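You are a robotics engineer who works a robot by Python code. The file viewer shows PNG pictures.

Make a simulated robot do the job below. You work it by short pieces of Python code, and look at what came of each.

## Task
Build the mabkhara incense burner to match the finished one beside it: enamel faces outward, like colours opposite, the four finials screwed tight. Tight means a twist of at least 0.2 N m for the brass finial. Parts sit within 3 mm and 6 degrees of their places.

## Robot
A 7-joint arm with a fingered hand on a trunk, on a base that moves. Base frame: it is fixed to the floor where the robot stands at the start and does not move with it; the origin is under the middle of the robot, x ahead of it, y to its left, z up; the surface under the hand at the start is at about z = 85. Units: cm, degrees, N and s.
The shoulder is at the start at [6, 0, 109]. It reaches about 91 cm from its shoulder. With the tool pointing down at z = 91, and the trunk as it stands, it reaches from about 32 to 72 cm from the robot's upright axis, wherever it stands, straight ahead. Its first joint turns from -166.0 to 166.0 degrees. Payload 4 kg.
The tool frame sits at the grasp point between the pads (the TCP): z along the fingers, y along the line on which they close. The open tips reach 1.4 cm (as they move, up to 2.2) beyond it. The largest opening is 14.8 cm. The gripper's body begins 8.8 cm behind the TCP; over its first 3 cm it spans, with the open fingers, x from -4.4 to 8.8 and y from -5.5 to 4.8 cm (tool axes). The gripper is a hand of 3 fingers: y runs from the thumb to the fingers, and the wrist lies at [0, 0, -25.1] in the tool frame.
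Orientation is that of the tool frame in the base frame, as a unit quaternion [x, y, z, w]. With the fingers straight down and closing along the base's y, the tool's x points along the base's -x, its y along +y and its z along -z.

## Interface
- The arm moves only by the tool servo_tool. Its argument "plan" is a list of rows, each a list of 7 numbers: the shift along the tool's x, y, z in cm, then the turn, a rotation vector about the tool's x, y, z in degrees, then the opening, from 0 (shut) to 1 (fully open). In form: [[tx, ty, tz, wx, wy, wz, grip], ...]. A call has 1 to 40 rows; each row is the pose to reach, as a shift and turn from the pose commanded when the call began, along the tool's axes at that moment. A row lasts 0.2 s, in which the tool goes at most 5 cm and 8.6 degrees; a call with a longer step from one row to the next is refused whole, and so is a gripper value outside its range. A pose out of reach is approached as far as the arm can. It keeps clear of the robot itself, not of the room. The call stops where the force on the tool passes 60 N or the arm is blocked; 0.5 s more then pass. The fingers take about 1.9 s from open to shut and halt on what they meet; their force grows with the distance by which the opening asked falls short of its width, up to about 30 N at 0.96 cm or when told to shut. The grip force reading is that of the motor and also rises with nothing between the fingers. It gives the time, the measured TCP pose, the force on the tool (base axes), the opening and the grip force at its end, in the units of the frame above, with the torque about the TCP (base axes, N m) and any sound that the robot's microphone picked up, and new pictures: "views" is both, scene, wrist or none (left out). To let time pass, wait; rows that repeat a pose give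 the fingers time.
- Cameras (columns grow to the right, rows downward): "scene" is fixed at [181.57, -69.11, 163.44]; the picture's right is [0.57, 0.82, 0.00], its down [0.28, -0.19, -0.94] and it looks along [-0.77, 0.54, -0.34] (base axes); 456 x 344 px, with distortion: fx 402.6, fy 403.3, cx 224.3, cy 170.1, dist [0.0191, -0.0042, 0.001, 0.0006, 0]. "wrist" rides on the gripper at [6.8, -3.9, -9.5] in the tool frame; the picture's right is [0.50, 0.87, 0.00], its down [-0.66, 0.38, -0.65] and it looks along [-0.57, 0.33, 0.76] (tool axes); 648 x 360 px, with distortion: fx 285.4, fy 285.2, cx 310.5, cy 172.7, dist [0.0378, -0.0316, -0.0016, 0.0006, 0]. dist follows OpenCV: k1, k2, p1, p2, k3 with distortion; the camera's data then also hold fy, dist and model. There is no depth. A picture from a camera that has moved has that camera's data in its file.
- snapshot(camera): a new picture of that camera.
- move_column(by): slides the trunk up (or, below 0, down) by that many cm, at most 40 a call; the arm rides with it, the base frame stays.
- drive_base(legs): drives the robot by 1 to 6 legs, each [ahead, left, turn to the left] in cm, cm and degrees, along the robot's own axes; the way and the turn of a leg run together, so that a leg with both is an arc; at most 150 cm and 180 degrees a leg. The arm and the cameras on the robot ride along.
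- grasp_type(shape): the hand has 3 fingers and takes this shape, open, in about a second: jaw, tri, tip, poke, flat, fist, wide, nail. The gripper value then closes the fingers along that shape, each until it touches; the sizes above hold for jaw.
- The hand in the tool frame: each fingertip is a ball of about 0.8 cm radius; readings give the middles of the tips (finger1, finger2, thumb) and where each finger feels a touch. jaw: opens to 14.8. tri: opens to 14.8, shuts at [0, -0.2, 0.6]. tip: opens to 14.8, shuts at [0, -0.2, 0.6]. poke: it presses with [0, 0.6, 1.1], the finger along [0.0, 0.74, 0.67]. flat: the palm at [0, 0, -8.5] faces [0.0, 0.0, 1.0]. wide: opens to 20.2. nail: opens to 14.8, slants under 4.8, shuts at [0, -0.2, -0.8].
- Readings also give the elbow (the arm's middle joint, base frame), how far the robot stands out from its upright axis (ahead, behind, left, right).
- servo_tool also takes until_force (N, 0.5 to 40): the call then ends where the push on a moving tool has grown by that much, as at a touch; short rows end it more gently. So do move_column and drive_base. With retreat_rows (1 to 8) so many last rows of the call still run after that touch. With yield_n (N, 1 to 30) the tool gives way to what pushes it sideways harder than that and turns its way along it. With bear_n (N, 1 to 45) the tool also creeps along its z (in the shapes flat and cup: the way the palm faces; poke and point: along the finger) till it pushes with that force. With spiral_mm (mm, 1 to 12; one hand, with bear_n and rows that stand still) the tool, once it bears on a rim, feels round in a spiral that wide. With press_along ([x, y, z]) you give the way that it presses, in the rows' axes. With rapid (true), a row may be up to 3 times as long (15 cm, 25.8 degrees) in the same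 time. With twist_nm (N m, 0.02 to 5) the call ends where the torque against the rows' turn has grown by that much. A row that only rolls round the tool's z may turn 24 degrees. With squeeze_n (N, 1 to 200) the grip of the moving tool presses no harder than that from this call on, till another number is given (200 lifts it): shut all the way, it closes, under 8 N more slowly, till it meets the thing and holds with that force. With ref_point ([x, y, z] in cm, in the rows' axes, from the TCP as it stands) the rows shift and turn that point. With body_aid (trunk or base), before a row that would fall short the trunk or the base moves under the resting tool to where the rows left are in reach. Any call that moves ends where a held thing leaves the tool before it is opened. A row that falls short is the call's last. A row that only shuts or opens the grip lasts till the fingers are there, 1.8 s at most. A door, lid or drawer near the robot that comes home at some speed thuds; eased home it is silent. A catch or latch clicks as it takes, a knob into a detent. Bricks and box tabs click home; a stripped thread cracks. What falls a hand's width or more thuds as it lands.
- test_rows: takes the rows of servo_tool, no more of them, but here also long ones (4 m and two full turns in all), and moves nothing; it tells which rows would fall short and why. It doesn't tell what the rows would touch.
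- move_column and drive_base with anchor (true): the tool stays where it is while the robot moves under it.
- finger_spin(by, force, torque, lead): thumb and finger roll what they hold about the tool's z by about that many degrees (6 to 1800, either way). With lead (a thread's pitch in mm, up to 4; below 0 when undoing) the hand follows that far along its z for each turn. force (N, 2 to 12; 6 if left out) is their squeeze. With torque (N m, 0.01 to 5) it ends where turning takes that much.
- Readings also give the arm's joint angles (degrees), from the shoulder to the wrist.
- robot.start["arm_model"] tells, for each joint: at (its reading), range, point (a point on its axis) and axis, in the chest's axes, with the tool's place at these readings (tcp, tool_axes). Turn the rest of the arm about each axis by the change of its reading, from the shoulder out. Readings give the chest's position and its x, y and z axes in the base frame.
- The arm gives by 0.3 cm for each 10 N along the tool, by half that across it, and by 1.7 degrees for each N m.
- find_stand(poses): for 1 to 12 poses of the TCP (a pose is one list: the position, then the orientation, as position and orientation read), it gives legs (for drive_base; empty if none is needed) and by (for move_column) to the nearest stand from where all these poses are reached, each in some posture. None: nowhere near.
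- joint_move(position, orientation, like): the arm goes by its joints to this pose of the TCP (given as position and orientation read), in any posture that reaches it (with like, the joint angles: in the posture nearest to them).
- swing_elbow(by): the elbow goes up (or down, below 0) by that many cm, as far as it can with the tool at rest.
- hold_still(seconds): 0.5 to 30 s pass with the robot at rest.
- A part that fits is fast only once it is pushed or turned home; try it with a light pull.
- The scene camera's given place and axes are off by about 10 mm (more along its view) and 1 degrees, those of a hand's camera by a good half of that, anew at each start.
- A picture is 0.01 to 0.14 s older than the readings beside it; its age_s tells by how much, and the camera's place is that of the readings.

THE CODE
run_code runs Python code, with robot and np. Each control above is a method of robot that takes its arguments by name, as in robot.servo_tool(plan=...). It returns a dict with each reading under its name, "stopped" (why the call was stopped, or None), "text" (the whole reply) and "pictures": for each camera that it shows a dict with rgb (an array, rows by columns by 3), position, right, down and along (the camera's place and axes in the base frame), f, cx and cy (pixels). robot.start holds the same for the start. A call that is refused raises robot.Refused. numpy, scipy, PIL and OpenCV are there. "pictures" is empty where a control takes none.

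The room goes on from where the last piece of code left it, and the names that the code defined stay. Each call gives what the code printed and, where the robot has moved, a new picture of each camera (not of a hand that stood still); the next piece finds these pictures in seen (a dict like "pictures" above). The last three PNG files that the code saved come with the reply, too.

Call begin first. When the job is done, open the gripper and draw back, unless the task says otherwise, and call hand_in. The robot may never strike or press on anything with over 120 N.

Request:
begin()

```text
The code runs in /workdir/runs/start0.
t: 0.0
position: [41.93, -20.69, 113.32]
orientation: [0.0, 1.0, -0.001, 0.001]
contact_force: [0.0, 0.2, 0.3]
torque: [-0.01, -0.01, 0.01]
grip_width: 14.81
grip_force: 0.1
shape: jaw
fingertips: [[7.15, 4.11, 0.62], [-7.16, 4.07, 0.61], [-0.06, -8.13, 0.62]]
joint angles: [41.6, 9.6, 13.3, 92.8, -2.2, 77.9, -118.0]
elbow: [13.43, -5.5, 141.5]
trunk travel left (down, up): [-52.5, 6.5]
robot x, y, heading: [-0.24, -0.27, 0.2]
stands out: [50.2, 28.5, 30.8, 29.8]
chest position: [0.01, -0.01, 109.04]
chest axes: [[1.0, 0.0, 0.0], [0.0, 1.0, 0.0], [0.0, 0.0, 1.0]]
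at 0 s; pictures: scene, wrist
```

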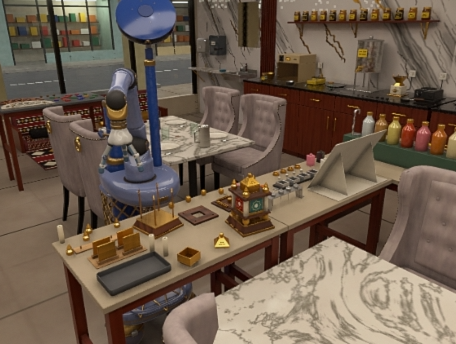

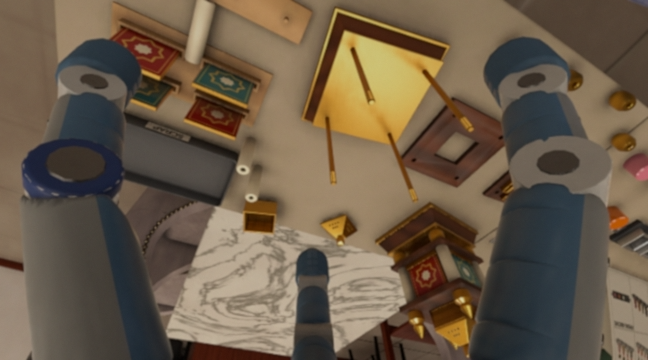

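```python
import cv2, json
from PIL import Image
print({k:v for k,v in robot.start.items() if k not in('pictures','text')})
for k,p in robot.start['pictures'].items():
    print(k,{a:b for a,b in p.items() if a!='rgb'})
def up(rgb,name,s=3,box=None):
    if box: rgb=rgb[box[1]:box[3],box[0]:box[2]]
    Image.fromarray(rgb).resize((int(rgb.shape[1]*s),int(rgb.shape[0]*s)),Image.BICUBIC).save(name)
up(robot.start['pictures']['scene']['rgb'],'a.png',5,(40,130,340,320))
up(robot.start['pictures']['wrist']['rgb'],'b.png',2.5)
```

```text
{'stopped': None, 't': 0.0, 'position': [41.93, -20.69, 113.32], 'orientation': [0.0, 1.0, -0.001, 0.001], 'contact_force': [0.0, 0.2, 0.3], 'torque': [-0.01, -0.01, 0.01], 'grip_width': 14.81, 'grip_force': 0.1, 'shape': 'jaw', 'fingertips': [[7.15, 4.11, 0.62], [-7.16, 4.07, 0.61], [-0.06, -8.13, 0.62]], 'joint angles': [41.6, 9.6, 13.3, 92.8, -2.2, 77.9, -118.0], 'elbow': [13.43, -5.5, 141.5], 'trunk travel left (down, up)': [-52.5, 6.5], 'robot x, y, heading': [-0.24, -0.27, 0.2], 'stands out': [50.2, 28.5, 30.8, 29.8], 'chest position': [0.01, -0.01, 109.04], 'chest axes': [[1.0, 0.0, 0.0], [0.0, 1.0, 0.0], [0.0, 0.0, 1.0]], 'arm_model': {'at': [41.61, 9.59, 13.33, 92.79, -2.23, 77.87, -117.96], 'range': [[-164.0, 164.0], [-84.0, 118.0], [-147.0, 147.0], [2.0, 147.0], [-164.0, 164.0], [-115.0, 115.0], [-172.0, 172.0]], 'point': [[6.0, 0.0, -16.17], [6.0, 0.0, 0.02], [7.25, -1.12, 9.98], [13.37, -5.42, 32.62], [22.91, -10.66, 34.01], [41.9, -20.75, 29.4], [41.9, -20.75, 22.4]], 'axis': [[0.0, 0.0, -1.0], [0.6641, 0.7477, 0.0], [0.1246, -0.1107, 0.986], [0.4763, 0.8785, 0.0384], [0.8633, -0.4589, -0.2099], [0.4694, 0.883, 0.0005], [0.0004, 0.0003, -1.0]], 'slides': [False, False, False, False, False, False, False], 'tcp': [41.91, -20.74,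 4.33], 'tool_axes': [[-1.0, 0.0006, -0.0004], [0.0006, 1.0, 0.0003], [0.0004, 0.0003, -1.0]]}}
scene {'position': array([181.57, -69.11, 163.44]), 'right': array([0.5725, 0.8199, 0.    ]), 'down': array([ 0.2776, -0.1938, -0.9409]), 'along': array([-0.7715,  0.5387, -0.3386]), 'f': 402.6, 'cx': 224.3, 'cy': 170.1, 'fy': 403.3, 'dist': array([ 0.0191, -0.0042,  0.001 ,  0.0006,  0.    ]), 'model': 'radial', 'age_s': 0.051}
wrist {'position': array([ 34.99, -24.56, 122.96]), 'right': array([-0.4984,  0.8669,  0.0013]), 'down': array([0.6559, 0.3762, 0.6544]), 'along': array([ 0.5668,  0.327 , -0.7561]), 'f': 285.4, 'cx': 310.5, 'cy': 172.7, 'fy': 285.2, 'dist': array([ 0.0378, -0.0316, -0.0016,  0.0006,  0.    ]), 'model': 'radial', 'age_s': 0.023}
at 0 s; pictures: a.png, b.png
```

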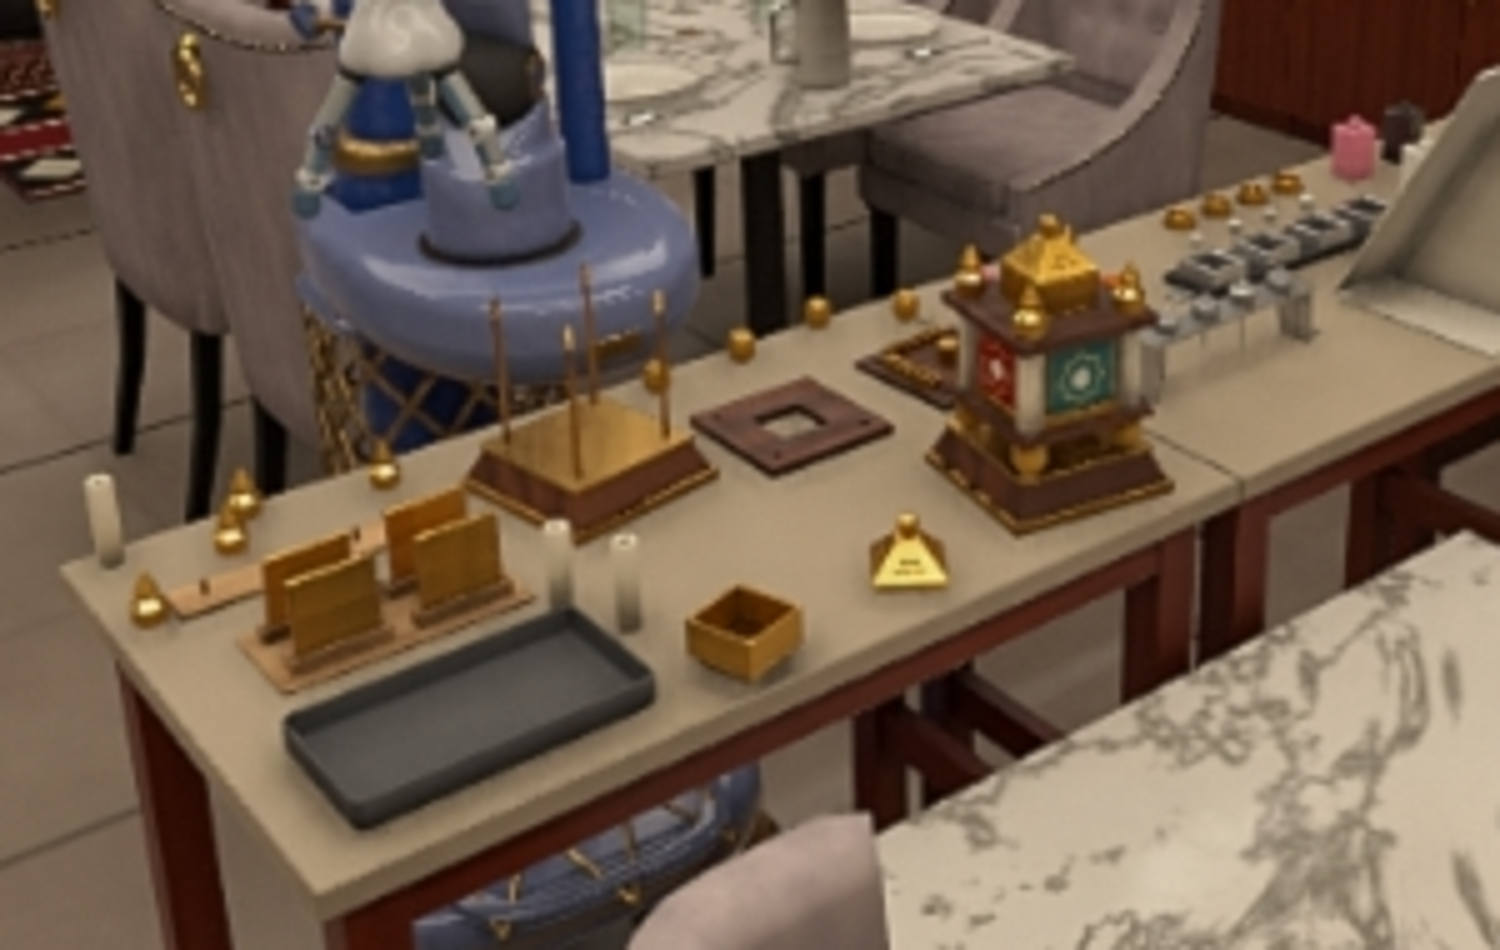

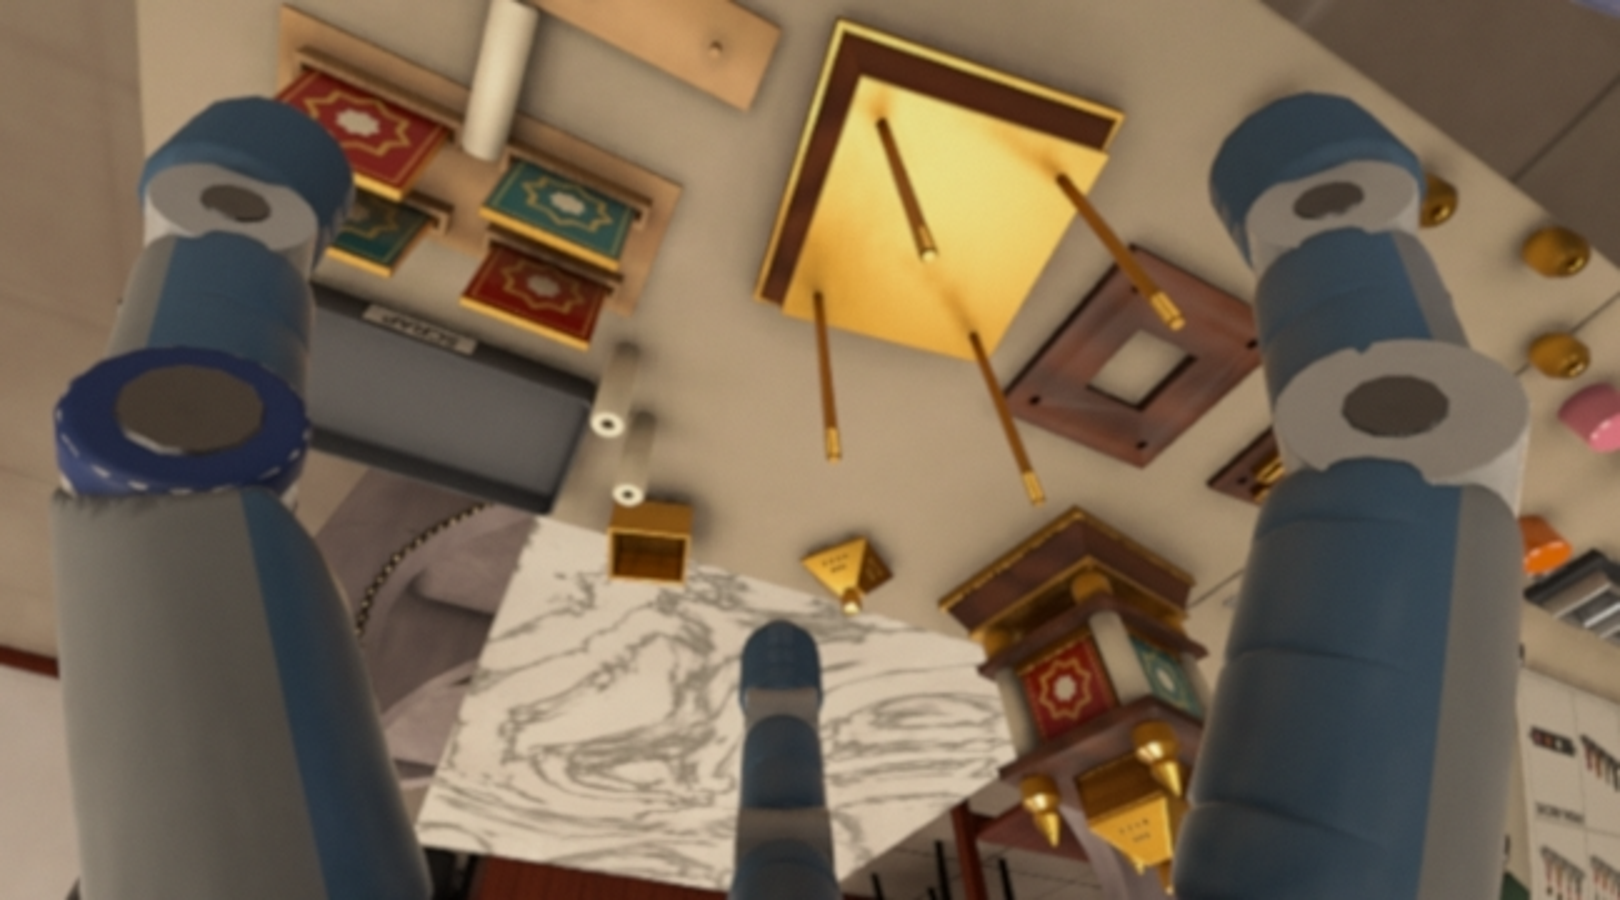

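```python
import pickle, os
from scipy.spatial.transform import Rotation as Rot
S={'r':robot.start}
def pose(r=None):
    r=r or S['r']
    return np.array(r['position'],float), Rot.from_quat(r['orientation'])
def Kd(p):
    return np.array([[p['f'],0,p['cx']],[0,p['fy'],p['cy']],[0,0,1.]]), np.array(p['dist'],float)
def camR(p):
    M=np.array([p['right'],p['down'],p['along']]).T
    u,s,vt=np.linalg.svd(M); return u@vt
def ray(p,uv):
    K,d=Kd(p)
    n=cv2.undistortPoints(np.array(uv,float).reshape(-1,1,2),K,d).reshape(-1,2)
    v=np.c_[n,np.ones(len(n))]@camR(p).T
    return v/np.linalg.norm(v,axis=1)[:,None]
def onz(p,uv,z):
    v=ray(p,uv); o=np.array(p['position'])
    return o+v*((z-o[2])/v[:,2])[:,None]
def proj(p,X):
    X=np.array(X,float).reshape(-1,3)
    c=(X-np.array(p['position']))@camR(p)
    K,d=Kd(p)
    x=c[:,0]/c[:,2]; y=c[:,1]/c[:,2]
    r2=x*x+y*y
    k=1+d[0]*r2+d[1]*r2*r2+d[4]*r2**3
    xd=x*k+2*d[2]*x*y+d[3]*(r2+2*x*x); yd=y*k+d[2]*(r2+2*y*y)+2*d[3]*x*y
    out=np.c_[K[0,0]*xd+K[0,2],K[1,1]*yd+K[1,2]]
    out[(c[:,2]<=0.1)|(r2>2.4)]=-1e4
    return out
def tri(obs):
    A=np.zeros((3,3));b=np.zeros(3)
    for p,uv in obs:
        v=ray(p,[uv])[0];M=np.eye(3)-np.outer(v,v);A+=M;b+=M@np.array(p['position'])
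    X=np.linalg.solve(A,b)
    return X,[np.round(proj(p,X)[0]-uv,1).tolist() for p,uv in obs]
sc=robot.start['pictures']['scene']; w0=robot.start['pictures']['wrist']
def s5(u,v): return ((u+.5)/5-.5+40,(v+.5)/5-.5+130)
def w25(u,v): return ((u+.5)/2.5-.5,(v+.5)/2.5-.5)
for n,a,b in [('rod nl',(495,300),(929,255)),('rod',(586,265),(1177,322)),('rod',(658,290),(1038,498)),('rod',(568,327),(834,456)),('col',(557,525),(607,424)),('col',(625,540),(627,493)),('lid',(907,520),(851,603))]:
    print(n,tri([(sc,s5(*a)),(w0,w25(*b))]))
for n,a in [('tblcorner',(62,570)),('tblcorner',(322,918)),('col',(108,562)),('fin',(147,618)),('fin',(230,548)),('fin',(243,512)),('fin',(385,482)),('bead',(656,385)),('bead',(741,355)),('bead',(817,322)),('bead',(905,314)),('plate',(792,425)),('plate2',(935,365)),('model',(1050,478)),('cup',(745,655)),('lid',(908,575)),('tray',(470,725))]:
    print(n,onz(sc,[s5(*a)],85).round(1))
```

```text
rod nl (array([ 42.09985571, -13.89382352, 102.14899271]), [[-2.4, 1.6], [9.2, 10.1]])
rod (array([ 39.86169671,  -4.74781687, 102.05646702]), [[-1.8, 2.1], [9.6, 9.2]])
rod (array([ 48.79392367,  -2.82060944, 102.29787111]), [[-1.8, 2.4], [7.8, 8.5]])
rod (array([ 50.99210135, -11.798051  , 102.33699872]), [[-2.3, 2.0], [7.5, 8.4]])
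col (array([ 62.17028403, -18.82240041,  92.98294076]), [[-3.1, 1.6], [6.4, 6.0]])
col (array([ 66.90399603, -15.78624123,  92.88147682]), [[-2.9, 1.8], [5.5, 5.5]])
lid (array([72.57252636,  4.59783368, 90.27233951]), [[-2.0, 2.5], [3.9, 5.0]])
tblcorner [[ 32.9 -45.4  85. ]]
tblcorner [[ 82.9 -42.7  85. ]]
col [[ 33.6 -42.2  85. ]]
fin [[ 43.7 -42.   85. ]]
fin [[ 36.9 -33.9  85. ]]
fin [[ 31.7 -31.3  85. ]]
fin [[ 33.3 -20.1  85. ]]
bead [[29.3  7.2 85. ]]
bead [[27.9 17.  85. ]]
bead [[25.4 27.1 85. ]]
bead [[28.7 35.4 85. ]]
plate [[43.6 13.1 85. ]]
plate2 [[40.4 30.8 85. ]]
model [[64.4 25.6 85. ]]
cup [[73.1 -8.8 85. ]]
lid [[70.6  6.9 85. ]]
tray [[ 69.9 -28.1  85. ]]
at 0 s; pictures: none, as the robot has not moved
```

```python
R0=Rot.from_quat([0,1,0,0])
def Ry(yaw): return Rot.from_euler('z',yaw,degrees=True)*R0
def Rtilt(yaw,tilt):
    # tilt>0: camera looks more straight down (rotation about the camera's right axis)
    ax=np.array([0.5,0.866,0]); 
    return Ry(yaw)*Rot.from_rotvec(ax*np.radians(tilt))
def brief(r,extra=()):
    d={k:r.get(k) for k in ('t','position','contact_force','torque','grip_width','grip_force','stopped')+tuple(extra)}
    p,R=pose(r); 
    M=R.as_matrix(); d['yaw']=round(float(np.degrees(np.arctan2(-M[0,1],M[1,1]))),1); d['zaxis']=M[:,2].round(3).tolist()
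    d['J']=r.get('joint angles')
    print(d)
G={'g':1.0}
def call(name,**k):
    r=getattr(robot,name)(**k)
    if 'position' in r and r['position'] is not None: S['r']=r
    return r
def rows_to(p1,R1=None,g=None,step=4.0,astep=7.0,hold=0,p0=None,Rs=None):
    p,R=pose()
    if p0 is not None: p=p0
    if Rs is not None: R=Rs
    if R1 is None: R1=R
    if g is None: g=G['g']
    d=R.inv().apply(np.array(p1,float)-p); w=(R.inv()*R1).as_rotvec(degrees=True)
    n=int(max(1,np.ceil(np.linalg.norm(d)/step),np.ceil(np.linalg.norm(w)/astep)))
    rows=[list(map(float,np.r_[d*(i+1)/n,w*(i+1)/n,g])) for i in range(n)]
    return rows+[rows[-1]]*hold
def move(p1,R1=None,g=None,step=4.0,astep=7.0,hold=0,quiet=True,**k):
    if g is not None: G['g']=g
    if R1 is None: R1=pose()[1]
    for it in range(6):
        rows=rows_to(p1,R1,g,step,astep,hold)
        r=call('servo_tool',plan=rows[:40],**k)
        if r['stopped'] or len(rows)<=40: break
    e=np.linalg.norm(pose()[0]-p1)
    if r['stopped'] or e>0.5 and not k.get('until_force'): print('!! move:',r['stopped'],'err',round(e,2)); 
    if not quiet: brief(r)
    return r
V={}
def snap(name=None,cam='wrist'):
    r=robot.snapshot(camera=cam)
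    p=r['pictures'][cam]
    p['tcp']=pose(r if 'position' in r and r['position'] is not None else None)
    if name: V[name]=p
    return p
print(Rtilt(0,30).apply([-0.57,0.33,0.76]))
r=move([42,-20,125],Ry(0),quiet=False)
r=call('grasp_type',shape='wide'); print(r['text'])
r=robot.snapshot(camera='wrist'); print(r['text'],r.keys())
```

```text
[ 0.16450484  0.09588039 -0.98749436]
{'t': 1.1, 'position': [42.35, -19.95, 125.24], 'contact_force': [0.2, 0.4, 0.0], 'torque': [-0.03, 0.0, 0.0], 'grip_width': 14.81, 'grip_force': 0.1, 'stopped': None, 'yaw': -0.0, 'zaxis': [0.002, -0.002, -1.0], 'J': [39.4, 11.5, 13.6, 69.1, -2.7, 99.6, -116.5]}
t: 2.0
position: [42.35, -19.98, 125.2]
orientation: [0.0, 1.0, -0.001, 0.001]
contact_force: [0.1, -1.6, 0.7]
torque: [0.0, 0.03, 0.0]
grip_width: 20.17
grip_force: 0.2
shape: wide
fingertips: [[9.45, 5.5, -1.11], [-9.53, 5.52, -1.1], [-0.06, -10.83, -1.23]]
joint angles: [39.4, 11.6, 13.6, 69.1, -2.7, 99.6, -116.5]
elbow: [14.46, -5.94, 141.33]
trunk travel left (down, up): [-52.5, 6.5]
robot x, y, heading: [-0.24, -0.27, 0.2]
stands out: [53.2, 28.5, 30.8, 31.8]
chest position: [0.01, -0.01, 109.04]
chest axes: [[1.0, 0.0, 0.0], [0.0, 1.0, 0.0], [0.0, 0.0, 1.0]]
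taken dict_keys(['stopped', 'text', 'taken', 'pictures'])
at 2 s; pictures: scene, wrist
```

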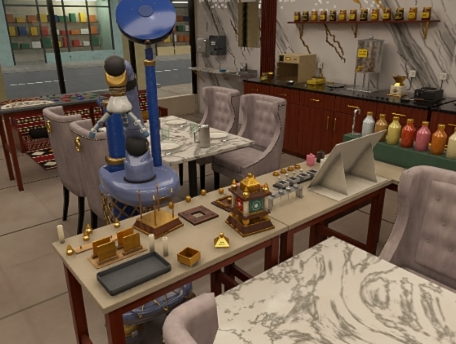

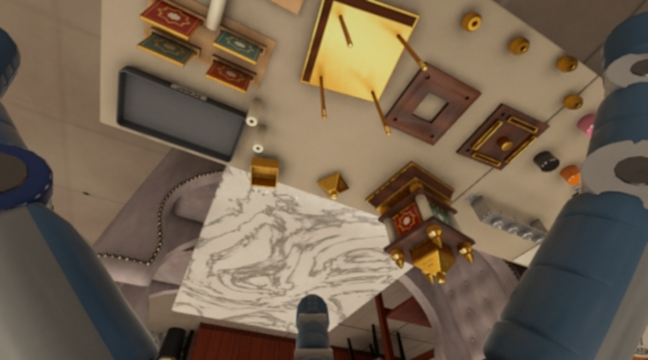

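```python
CAM=np.array([6.8,-3.9,-9.5])
def camto(cpos,yaw,tilt):
    R=Rtilt(yaw,tilt); return np.array(cpos,float)-R.apply(CAM),R
def look(name,cpos,yaw,tilt,s=2.5,save=True):
    p,R=camto(cpos,yaw,tilt)
    r=move(p,R,hold=2)
    q=snap(name)
    if save: up(q['rgb'],name+'.png',s)
    print(name,'tcp',pose()[0],'cam',q['position'],'J',r['joint angles'])
    return q
look('v1',[40,-28,124],-30,30)
look('v2',[42,-5,124],-30,30)
look('v3',[38,20,126],-30,30)
```

```text
v1 tcp [ 41.68 -27.76 111.63] cam [ 39.61 -27.75 123.64] J [32.7, 37.3, 5.0, 59.8, -17.3, 109.6, -89.7]
v2 tcp [ 43.92  -5.07 111.77] cam [ 41.82  -4.93 123.85] J [13.5, 26.9, 11.8, 76.9, -6.7, 106.7, -62.1]
v3 tcp [ 39.93  19.66 113.92] cam [ 37.78  19.68 125.94] J [-9.4, 26.8, 20.2, 74.3, 5.9, 106.6, -30.0]
at 8 s; pictures: scene, wrist, v1.png, v2.png, v3.png
```

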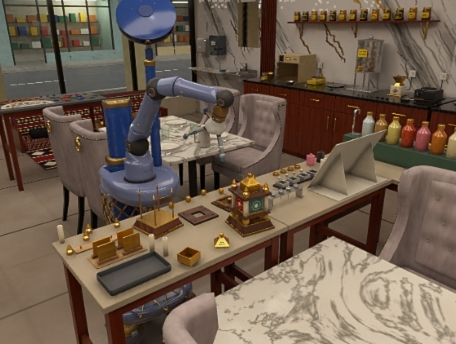

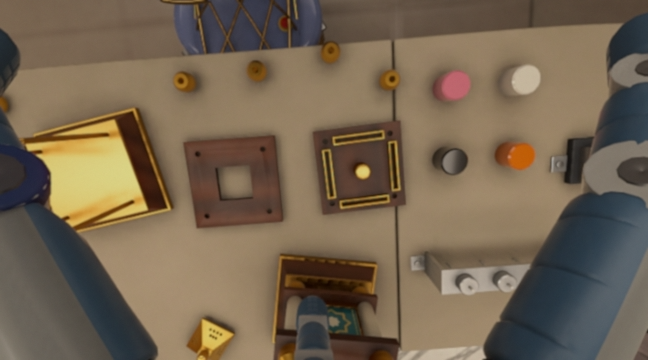

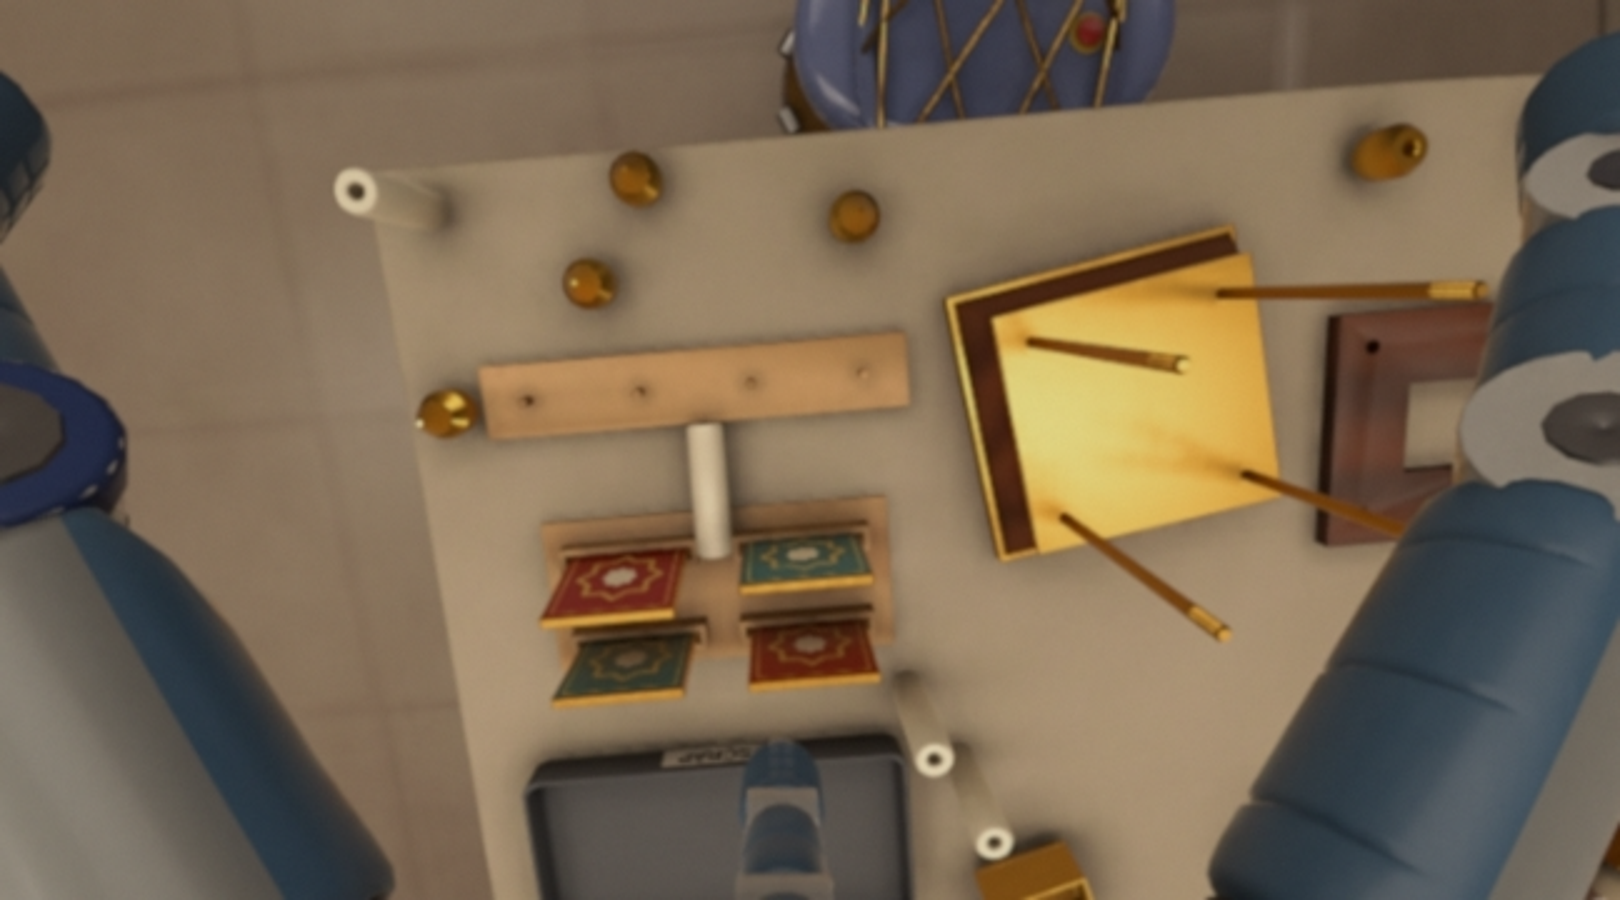

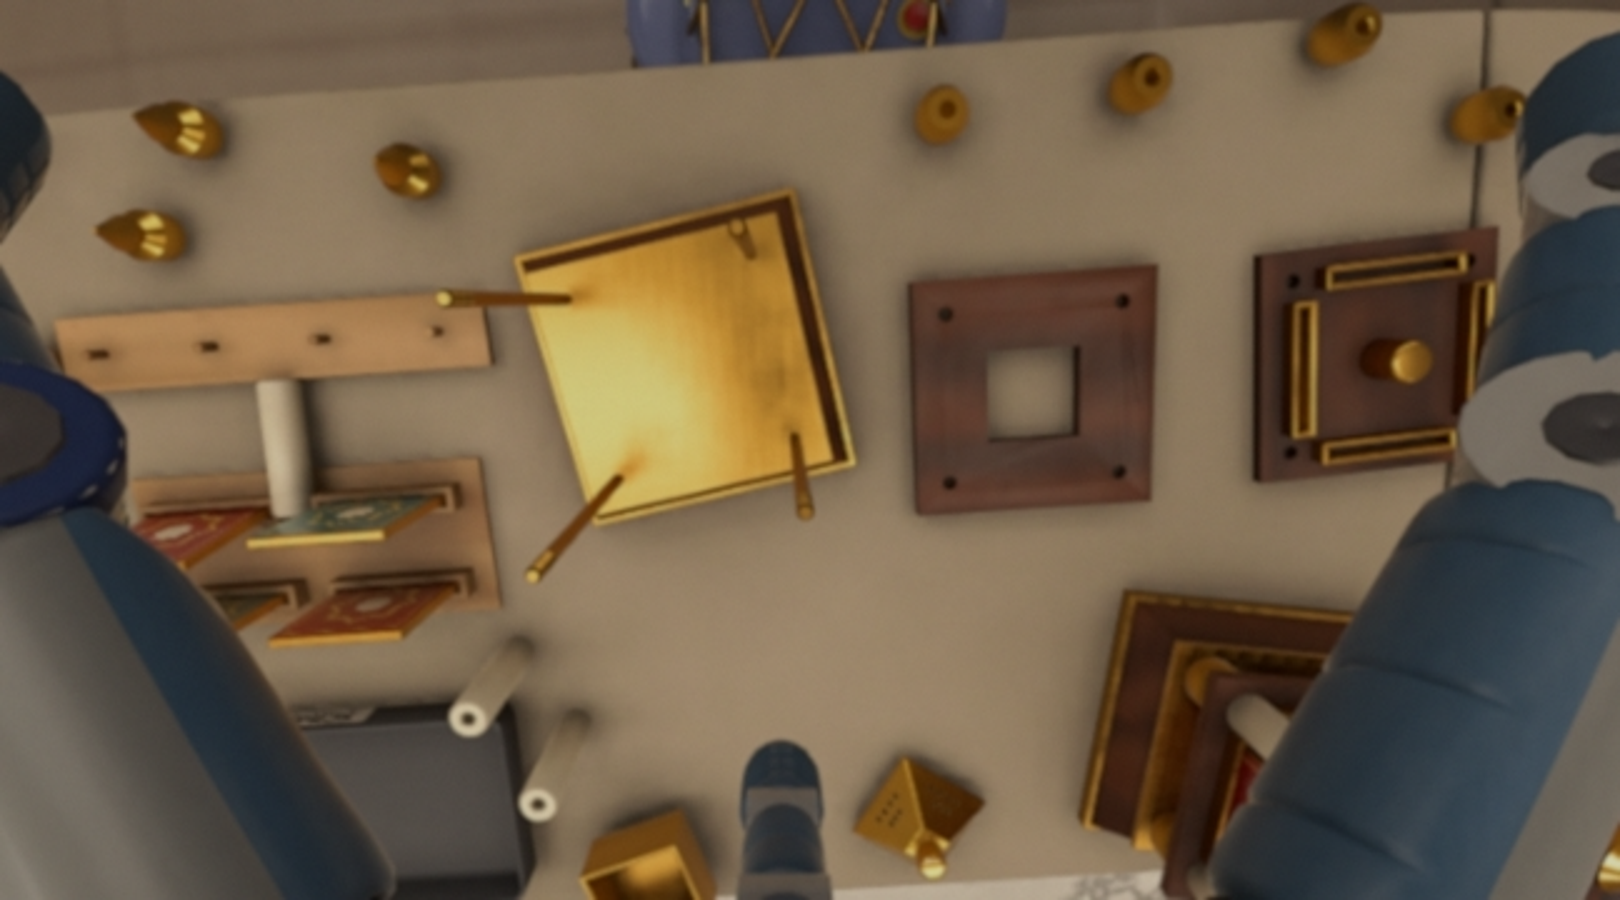

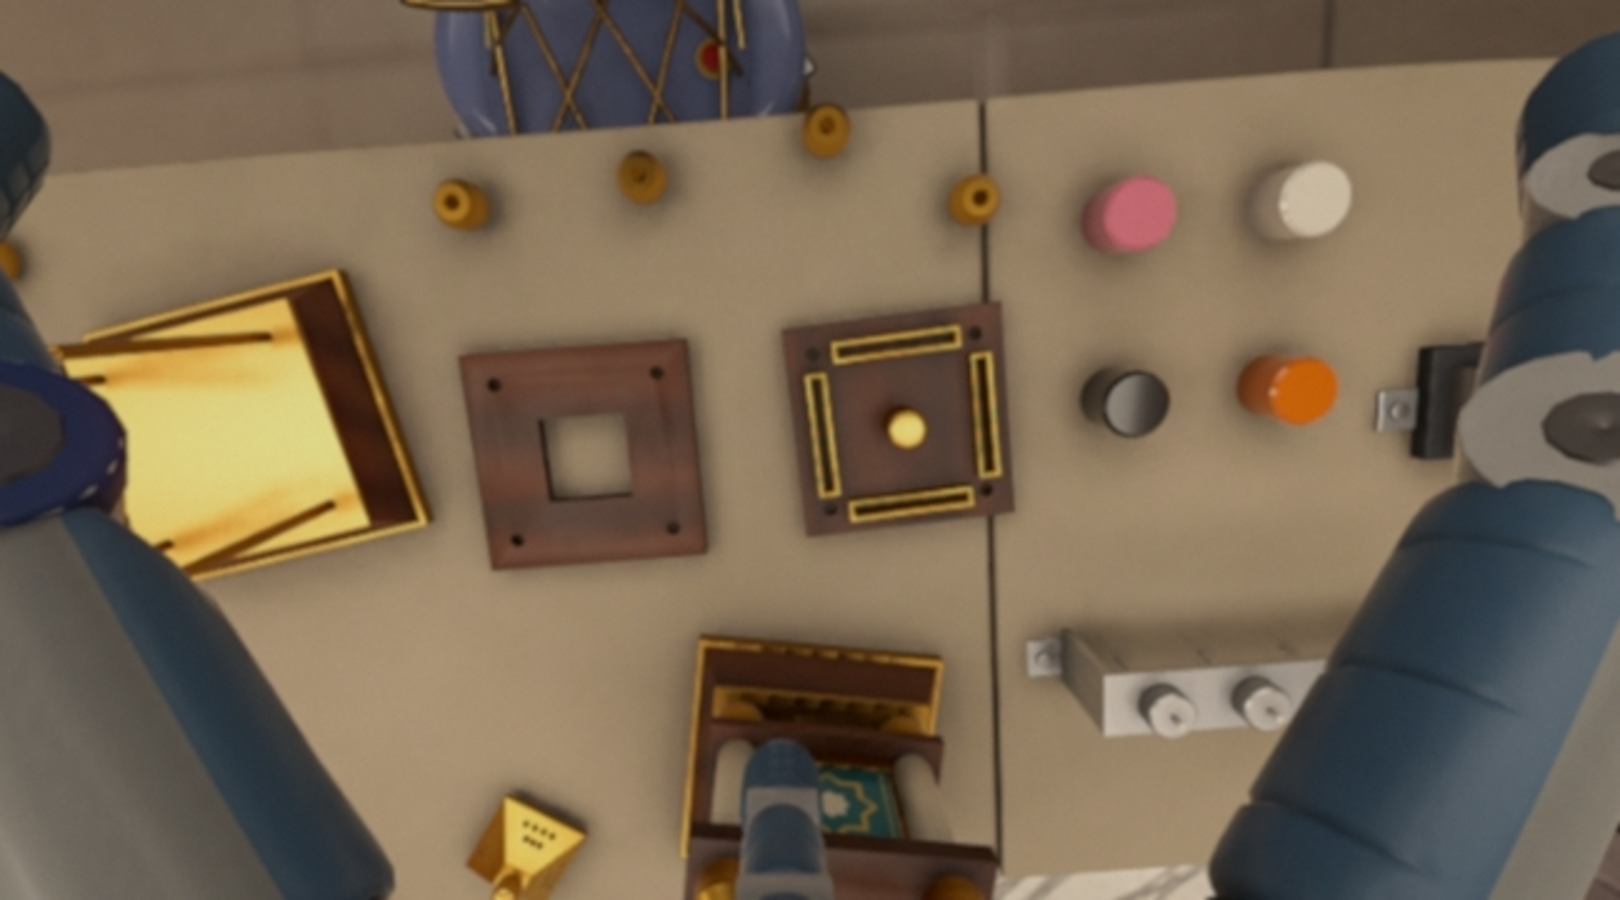

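```python
def settle(p1,R1,n=2,tol=0.04):
    for i in range(n):
        p,R=pose()
        if np.linalg.norm(p-p1)<tol and np.degrees((R.inv()*R1).magnitude())<0.2: break
        move(p1,R1,hold=1)
def lookat(name,tgt,dist,yaw,tilt,s=2.5,save=False):
    R=Rtilt(yaw,tilt); a=R.apply(np.array([-0.567,0.327,0.756]))
    c=np.array(tgt,float)-a*dist
    p=c-R.apply(CAM)
    assert p[2]>106,p
    r=move(p,R,hold=2)
    q=snap(name)
    if save: up(q['rgb'],name+'.png',s)
    print(name,'want',p.round(2),'tcp',pose()[0],'J',r['joint angles'])
    return q
lookat('c1',[42,15,86],36,-30,5)
lookat('c2',[42,15,86],36,20,5)
lookat('c3',[42,15,86],40,60,10)
lookat('c4',[42,15,86],40,0,38)
lookat('c5',[42,15,86],40,-80,10)
lookat('c6',[42,15,86],44,-120,5)
def sheet(names,fn,cols=2,s=1.25):
    ims=[V[n]['rgb'] if isinstance(n,str) else n for n in names]
    while len(ims)%cols: ims.append(np.zeros_like(ims[0]))
    up(np.vstack([np.hstack(ims[i:i+cols]) for i in range(0,len(ims),cols)]),fn,s)
sheet(['c1','c2','c3','c4','c5','c6'],'a.png')
```

```text
Traceback (most recent call last):
  File "code5", line 17, in <module>
    lookat('c1',[42,15,86],36,-30,5)
    ~~~~~~^^^^^^^^^^^^^^^^^^^^^^^^^^
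  File "code5", line 11, in lookat
    assert p[2]>106,p
           ^^^^^^^^
AssertionError: [ 27.87951268  14.98866839 105.01902451]
at 8 s; pictures: none, as the robot has not moved
```

```python
lookat('c1',[46,15,86],38,-30,18)
lookat('c2',[46,15,86],38,20,14)
lookat('c3',[42,15,86],42,60,10)
lookat('c4',[42,15,86],40,0,38)
lookat('c5',[44,12,86],46,-80,14)
lookat('c6',[42,10,86],50,-120,8)
def sheet(names,fn,cols=2,s=1.25):
    ims=[V[n]['rgb'] if isinstance(n,str) else n for n in names]
    while len(ims)%cols: ims.append(np.zeros_like(ims[0]))
    up(np.vstack([np.hstack(ims[i:i+cols]) for i in range(0,len(ims),cols)]),fn,s)
sheet(['c1','c2','c3','c4','c5','c6'],'a.png')
```

```text
c1 want [ 35.74  14.99 109.55] tcp [ 35.94  14.93 109.57] J [-4.5, 9.6, 19.0, 102.0, 4.1, 85.4, -36.8]
c2 want [ 38.37   5.9  108.78] tcp [ 38.43   6.21 108.76] J [1.4, 5.1, 19.2, 107.7, -9.3, 79.2, -89.4]
c3 want [ 42.01  -0.49 111.33] tcp [ 41.77  -0.64 111.46] J [8.6, 0.8, 14.5, 107.0, -10.4, 73.3, -141.5]
c4 want [ 40.55  14.15 113.64] tcp [ 40.61  14.2  113.53] J [-26.1, 29.9, -2.4, 71.7, -3.1, 115.1, -66.7]
!! move: None err 11.93
c5 want [ 34.03  23.86 115.91] tcp [ 40.61  14.2  113.53] J [-26.0, 29.9, -2.4, 71.7, -3.1, 115.1, -66.8]
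c6 want [ 41.99  30.71 117.49] tcp [ 42.01  30.63 117.33] J [-45.9, 16.1, -11.4, 77.4, 9.6, 82.5, 64.1]
at 20 s; pictures: scene, wrist, a.png
```

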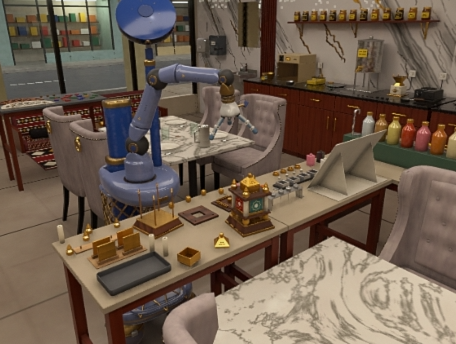

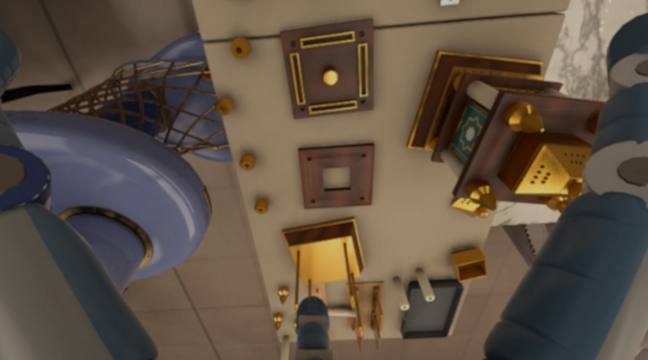

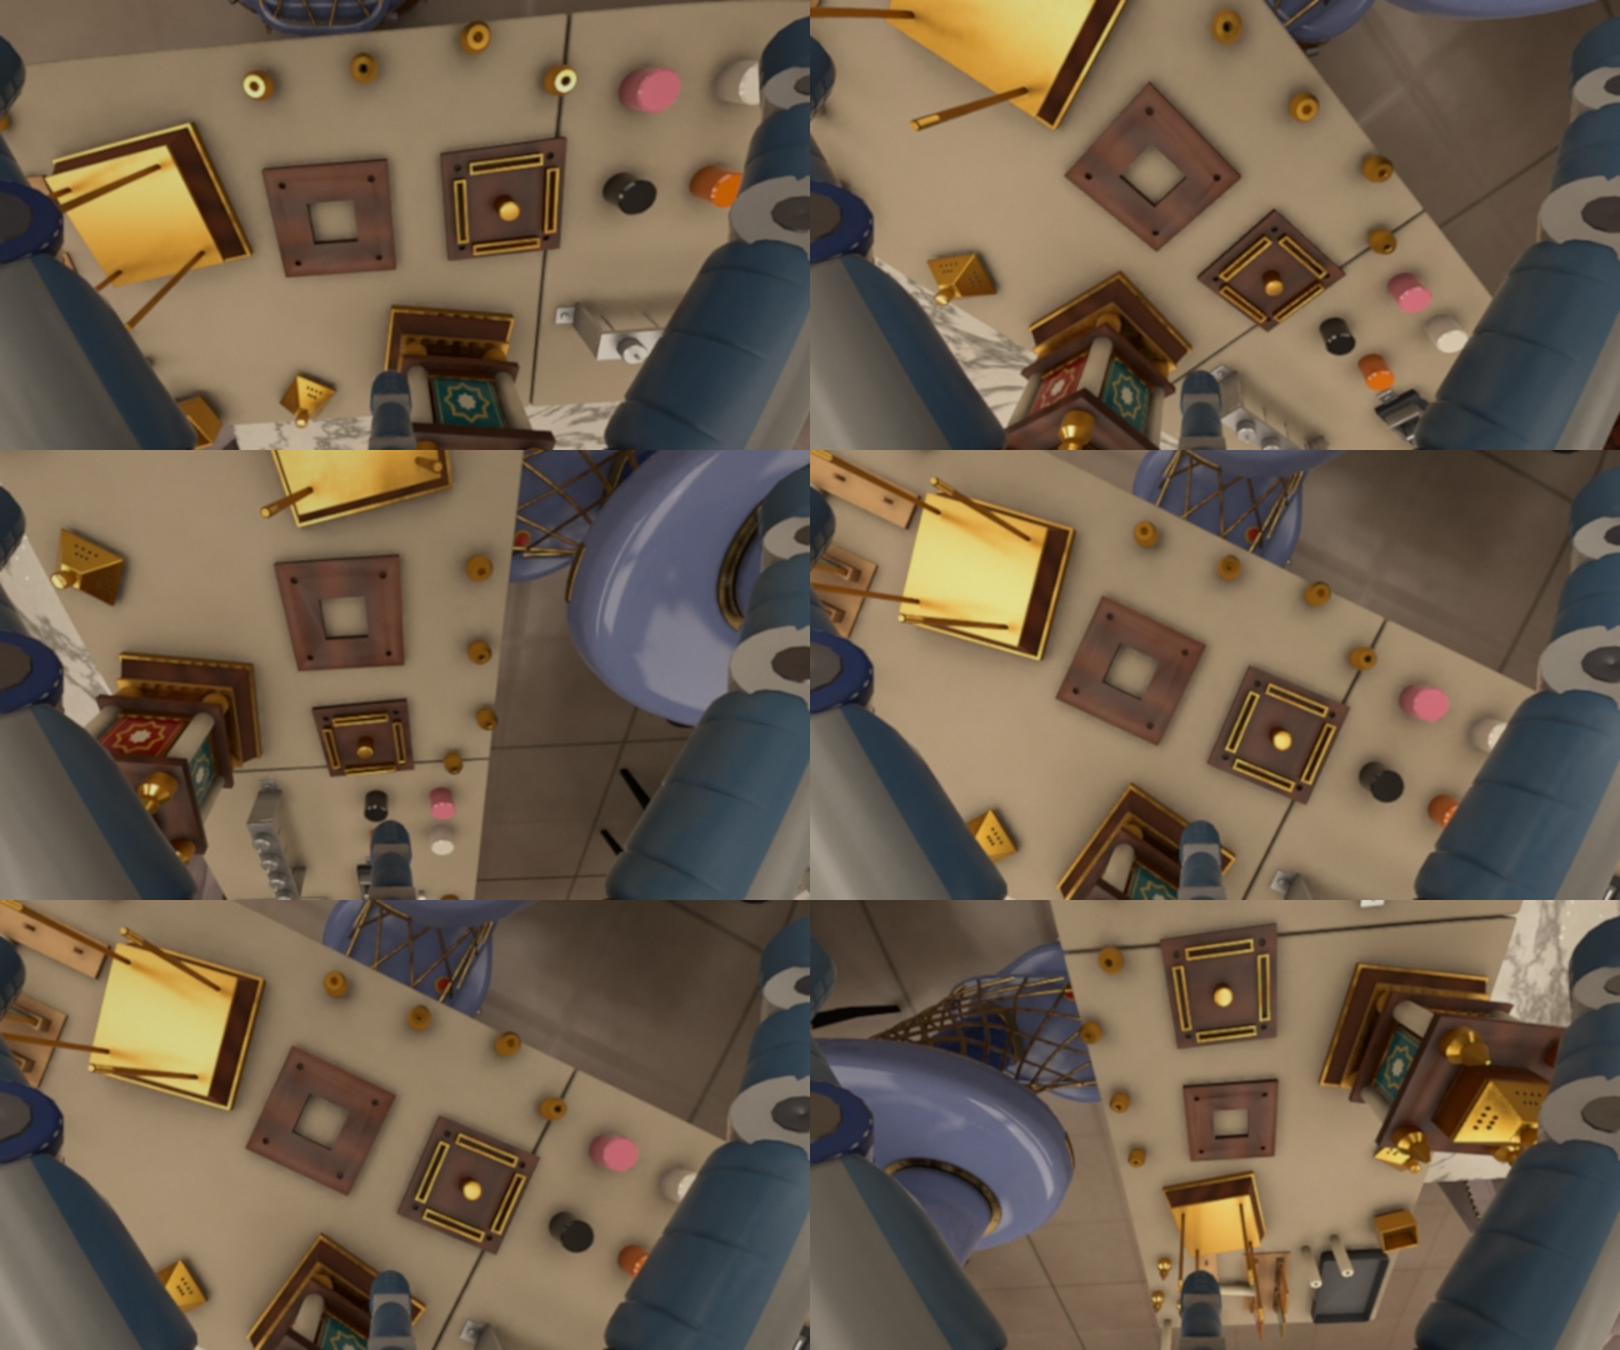

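```python
from scipy.optimize import least_squares
from scipy import ndimage as ndi
del V['c5']
def sh(u,v,s=1.25):
    u=(u+.5)/s-.5; v=(v+.5)/s-.5
    return (u%648,v%360)
def blob(p,uv,r=4,dark=True,it=4,ch=0):
    g=p['rgb'].astype(float)[:,:,ch] if ch is not None else p['rgb'].astype(float).mean(2)
    u,v=uv
    for _ in range(it):
        yy,xx=np.mgrid[-r:r+.01:.25,-r:r+.01:.25]
        w=ndi.map_coordinates(g,[v+yy,u+xx],order=1)
        rr=np.hypot(xx,yy); ring=np.median(w[(rr>r-1)&(rr<=r)])
        d=(ring-w) if dark else (w-ring)
        d[rr>r]=0; d=np.clip(d-0.35*d.max(),0,None)
        if d.sum()<=0: return None
        u+= (d*xx).sum()/d.sum(); v+=(d*yy).sum()/d.sum()
    return np.array([u,v])
OBS=[]
Ppts=onz(V['c1'],[sh(282,185),sh(371,178),sh(377,250),sh(296,257)],85.8)
Lpts=onz(V['c1'],[sh(460,169),sh(549,160),sh(547,239),sh(463,247)],85.8)
man={'c1':[(282,185),(371,178),(377,250),(296,257),(460,169),(549,160),(547,239),(463,247)],
'c2':[(1149,111),(1216,177),(1156,235),(1089,175),(1274,225),(1326,271),(1270,318),(1217,276)],
'c3':[(382,575),(389,651),(310,655),(298,580)],
'c4':[(1115,617),(1185,652),(1150,725),(1076,691),(1258,683),(1330,716),(1295,785),(1225,750)],
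'c6':[(1196,1094),(1266,1091),(1265,1152),(1198,1154),(1176,954),(1263,942),(1267,1030),(1188,1036)]}
man={k:[sh(*a) for a in v] for k,v in man.items()}
man['v2']=[w25(*a) for a in [(945,314),(1122,300),(1119,471),(950,483),(1293,281),(1290,452)]]
man['v3']=[w25(*a) for a in [(494,385),(657,373),(672,528),(517,540),(813,354),(974,333),(986,490),(831,509)]]
X0=np.r_[Ppts,Lpts]
for n,l in man.items():
    pr=proj(V[n],X0)
    for uv in l:
        j=np.argmin(np.linalg.norm(pr-uv,axis=1))
        b=blob(V[n],uv,4 if j<4 else 3.5)
        if np.linalg.norm(b-uv)<1.5: OBS.append((n,'h%d'%j,b))
        else: print('skip',n,j,b-uv)
# rod tips (0 near -y,1 near +y,2 far +y,3 far -y)
V['w0']=dict(w0,tcp=pose(robot.start))
for n,j,uv in [('w0',0,(929,255)),('w0',1,(1177,322)),('w0',2,(1038,498)),('w0',3,(834,456)),('v1',0,(1181,364)),('v1',1,(1480,290)),('v1',3,(1223,633)),('v2',0,(444,298)),('v2',1,(738,229)),('v2',2,(805,510)),('v2',3,(535,574))]:
    OBS.append((n,'r%d'%j,np.array(w25(*uv))))
for n,j,uv in [('w0',0,(607,424)),('w0',1,(627,493)),('v1',0,(934,759)),('v1',1,(994,842)),('v2',0,(468,718)),('v2',1,(538,804))]:
    OBS.append((n,'c%d'%j,blob(V[n],w25(*uv),4)))
def corr(p,c):
    q=dict(p); R=camR(p)
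    q['position']=np.array(p['position'])+R@c[:3]
    R2=R@Rot.from_rotvec(np.radians(c[3:6])).as_matrix()
    q['right'],q['down'],q['along']=R2.T
    if len(c)>6: q['f']=p['f']*(1+c[6]/100); q['fy']=p['fy']*(1+c[6]/100)
    return q
def ba(OBS,nc=6):
    ids=sorted({o[1] for o in OBS}); ids=[i for i in ids if sum(o[1]==i for o in OBS)>1]
    OB=[o for o in OBS if o[1] in ids]
    Xi=np.array([tri([(V[o[0]],o[2]) for o in OB if o[1]==i])[0] for i in ids])
    def res(x):
        c=x[:nc];X=x[nc:].reshape(-1,3); Q={n:corr(V[n],c) for n in {o[0] for o in OB}}
        return np.r_[np.concatenate([proj(Q[o[0]],X[ids.index(o[1])])[0]-o[2] for o in OB]),c*0.3]
    s=least_squares(res,np.r_[np.zeros(nc),Xi.ravel()],loss='soft_l1',f_scale=0.7)
    r=res(s.x)[:-nc].reshape(-1,2)
    cov=np.linalg.inv(s.jac.T@s.jac)*r.var()
    print('cal',s.x[:nc].round(3),'sd',np.sqrt(np.diag(cov))[:nc].round(3),'rms',r.std().round(3))
    for n in sorted({o[0] for o in OB}): print(n,r[[o[0]==n for o in OB]].mean(0).round(2),r[[o[0]==n for o in OB]].std(0).round(2))
    return s.x[:nc],dict(zip(ids,s.x[nc:].reshape(-1,3)))
CAL,PT=ba(OBS)
for k,v in PT.items(): print(k,v.round(2))
_=ba(OBS,7)
```

```text
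skip c1 2 [1.21975556 5.45672068]
skip c1 3 [1.31137033 4.53449097]
skip c1 4 [-1.89681503 -0.53632904]
skip c1 5 [ 0.66664953 -3.40387699]
skip c1 6 [-1.06534101 -1.28323857]
skip c2 2 [-0.70799695 -2.0127786 ]
skip c2 4 [-0.06150273  3.40107222]
skip c2 5 [0.71531032 3.88018725]
skip c2 7 [-1.30963256  2.1348006 ]
skip c3 1 [-0.665988    1.53379011]
skip c3 2 [-0.14822231  1.78559869]
skip c3 3 [-3.55875045  0.36662281]
skip c4 0 [-4.46381726 -0.46974393]
skip c4 5 [ 1.39025479 -1.04515053]
skip c4 6 [3.21416051 1.82873818]
skip c4 7 [0.13148499 5.67669694]
skip c6 1 [0.24126637 3.41782447]
skip c6 2 [-1.69158411  2.52662584]
skip c6 3 [-2.15894083 -3.47816458]
skip c6 0 [ 2.34337366 -2.30712906]
skip c6 7 [-3.05614833 -2.64789671]
cal [-0.229 -0.619 -0.399 -0.6    0.363  0.245] sd [0.099 0.086 0.046 0.129 0.142 0.056] rms 0.363
c1 [0.24 0.39] [0.13 0.12]
c2 [-0.17  0.11] [0.07 0.21]
c3 [ 0.25 -0.31] [0. 0.]
c4 [0.24 0.07] [0.24 0.13]
c6 [-0.05 -0.02] [0.18 0.14]
v1 [0.   0.65] [0.17 0.45]
v2 [-0.06 -0.53] [0.14 0.37]
v3 [-0.02  0.21] [0.24 0.15]
w0 [-0.01 -0.05] [0.3  0.13]
c0 [ 61.97 -20.05  92.24]
c1 [ 66.69 -16.89  92.32]
h0 [42.36  3.88 85.97]
h1 [41.67 13.05 86.02]
h2 [50.83 13.7  86.25]
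h3 [51.5   4.55 86.12]
h4 [40.7  21.86 85.95]
h5 [39.56 30.93 85.89]
h6 [48.58 32.11 86.15]
h7 [49.8  22.99 85.98]
r0 [ 41.48 -15.2  101.76]
r1 [ 39.31  -6.22 101.78]
r2 [ 48.22  -4.1  101.84]
r3 [ 50.43 -12.98 101.84]
cal [-0.212 -0.607 -0.561 -0.566  0.334  0.255  0.563] sd [0.099 0.085 0.148 0.13  0.141 0.056 0.491] rms 0.356
c1 [0.24 0.35] [0.14 0.13]
c2 [-0.15  0.06] [0.07 0.2 ]
c3 [ 0.25 -0.37] [0. 0.]
c4 [0.24 0.11] [0.25 0.14]
c6 [-0.05 -0.04] [0.19 0.16]
v1 [-0.01  0.59] [0.19 0.36]
v2 [-0.04 -0.55] [0.12 0.37]
v3 [-0.04  0.24] [0.24 0.14]
w0 [-0.   -0.03] [0.29 0.11]
at 20 s; pictures: none, as the robot has not moved
```

```python
OBS=[o for o in OBS if o[1][0]!='h']
tiles=[]
for n in ['c1','c2','c3','c4','c6','v2','v3']:
    q=corr(V[n],CAL); row=[]
    for j in range(8):
        uv=proj(q,PT['h%d'%j])[0]
        t=np.zeros((84,84,3),np.uint8)
        if 12<uv[0]<636 and 12<uv[1]<348:
            b=blob(V[n],uv,4 if j<4 else 3.2,it=3)
            ok=b is not None and np.linalg.norm(b-uv)<1.3 and not (n=='v2' and j in(5,6)) and not(n=='c3' and j>3)
            if ok: OBS.append((n,'h%d'%j,b))
            c=b if ok else uv
            t=cv2.warpAffine(V[n]['rgb'],np.array([[4,0,42-4*c[0]],[0,4,42-4*c[1]]]),(84,84),flags=cv2.INTER_CUBIC)
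            cv2.circle(t,(42,42),1,(0,255,0) if ok else (255,0,0),-1)
        row.append(t)
    tiles.append(np.hstack(row))
up(np.vstack(tiles),'a.png',1.5)
CAL,PT=ba(OBS)
for k,v in PT.items(): print(k,v.round(2))
def C(n): return corr(V[n] if isinstance(n,str) else n,CAL)
def ortho(n,z,x0,x1,y0,y1,ppc=20,grid=5):
    # picture: rows = +x downward, columns = +y rightward
    q=C(n); xs=np.arange(x0,x1,1/ppc); ys=np.arange(y0,y1,1/ppc)
    X,Y=np.meshgrid(xs,ys,indexing='ij')
    uv=proj(q,np.c_[X.ravel(),Y.ravel(),np.full(X.size,z)]).reshape(X.shape+(2,)).astype(np.float32)
    im=cv2.remap(q['rgb'],uv[...,0],uv[...,1],cv2.INTER_CUBIC)
    if grid:
        for x in np.arange(np.ceil(x0/grid)*grid,x1,grid):
            for y in np.arange(np.ceil(y0/grid)*grid,y1,grid):
                cv2.drawMarker(im,(int(round((y-y0)*ppc)),int(round((x-x0)*ppc))),(0,255,255),cv2.MARKER_CROSS,7,1)
            cv2.putText(im,'%g'%x,(2,int((x-x0)*ppc)+4),0,0.45,(0,255,255),1)
        for y in np.arange(np.ceil(y0/grid)*grid,y1,grid): cv2.putText(im,'%g'%y,(int((y-y0)*ppc)-8,12),0,0.45,(0,255,255),1)
    return im
Image.fromarray(ortho('v1',85.2,25,75,-50,10,24)).save('b.png')
Image.fromarray(ortho('v3',85.2,22,72,-10,50,24)).save('c.png')
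```

```text
cal [-0.233 -0.515 -0.359 -0.417  0.384  0.21 ] sd [0.074 0.068 0.039 0.093 0.1   0.052] rms 0.347
c1 [0.08 0.34] [0.18 0.15]
c2 [-0.21 -0.01] [0.19 0.17]
c3 [0.18 0.  ] [0.08 0.19]
c4 [ 0.25 -0.07] [0.17 0.25]
c6 [-0.06 -0.07] [0.17 0.12]
v1 [0.07 0.74] [0.17 0.42]
v2 [-0.09 -0.55] [0.22 0.4 ]
v3 [-0.06  0.22] [0.25 0.1 ]
w0 [-0.09 -0.12] [0.3  0.13]
c0 [ 61.98 -20.03  92.16]
c1 [ 66.69 -16.87  92.22]
h0 [42.35  3.88 86.  ]
h1 [41.67 13.06 86.  ]
h2 [50.81 13.71 86.09]
h3 [51.49  4.55 86.07]
h4 [40.67 21.88 85.94]
h5 [39.53 30.97 85.95]
h6 [48.62 32.12 85.99]
h7 [49.78 22.99 85.97]
r0 [ 41.51 -15.19 101.74]
r1 [ 39.33  -6.22 101.77]
r2 [ 48.25  -4.09 101.82]
r3 [ 50.46 -12.97 101.8 ]
at 20 s; pictures: a.png, b.png, c.png
```

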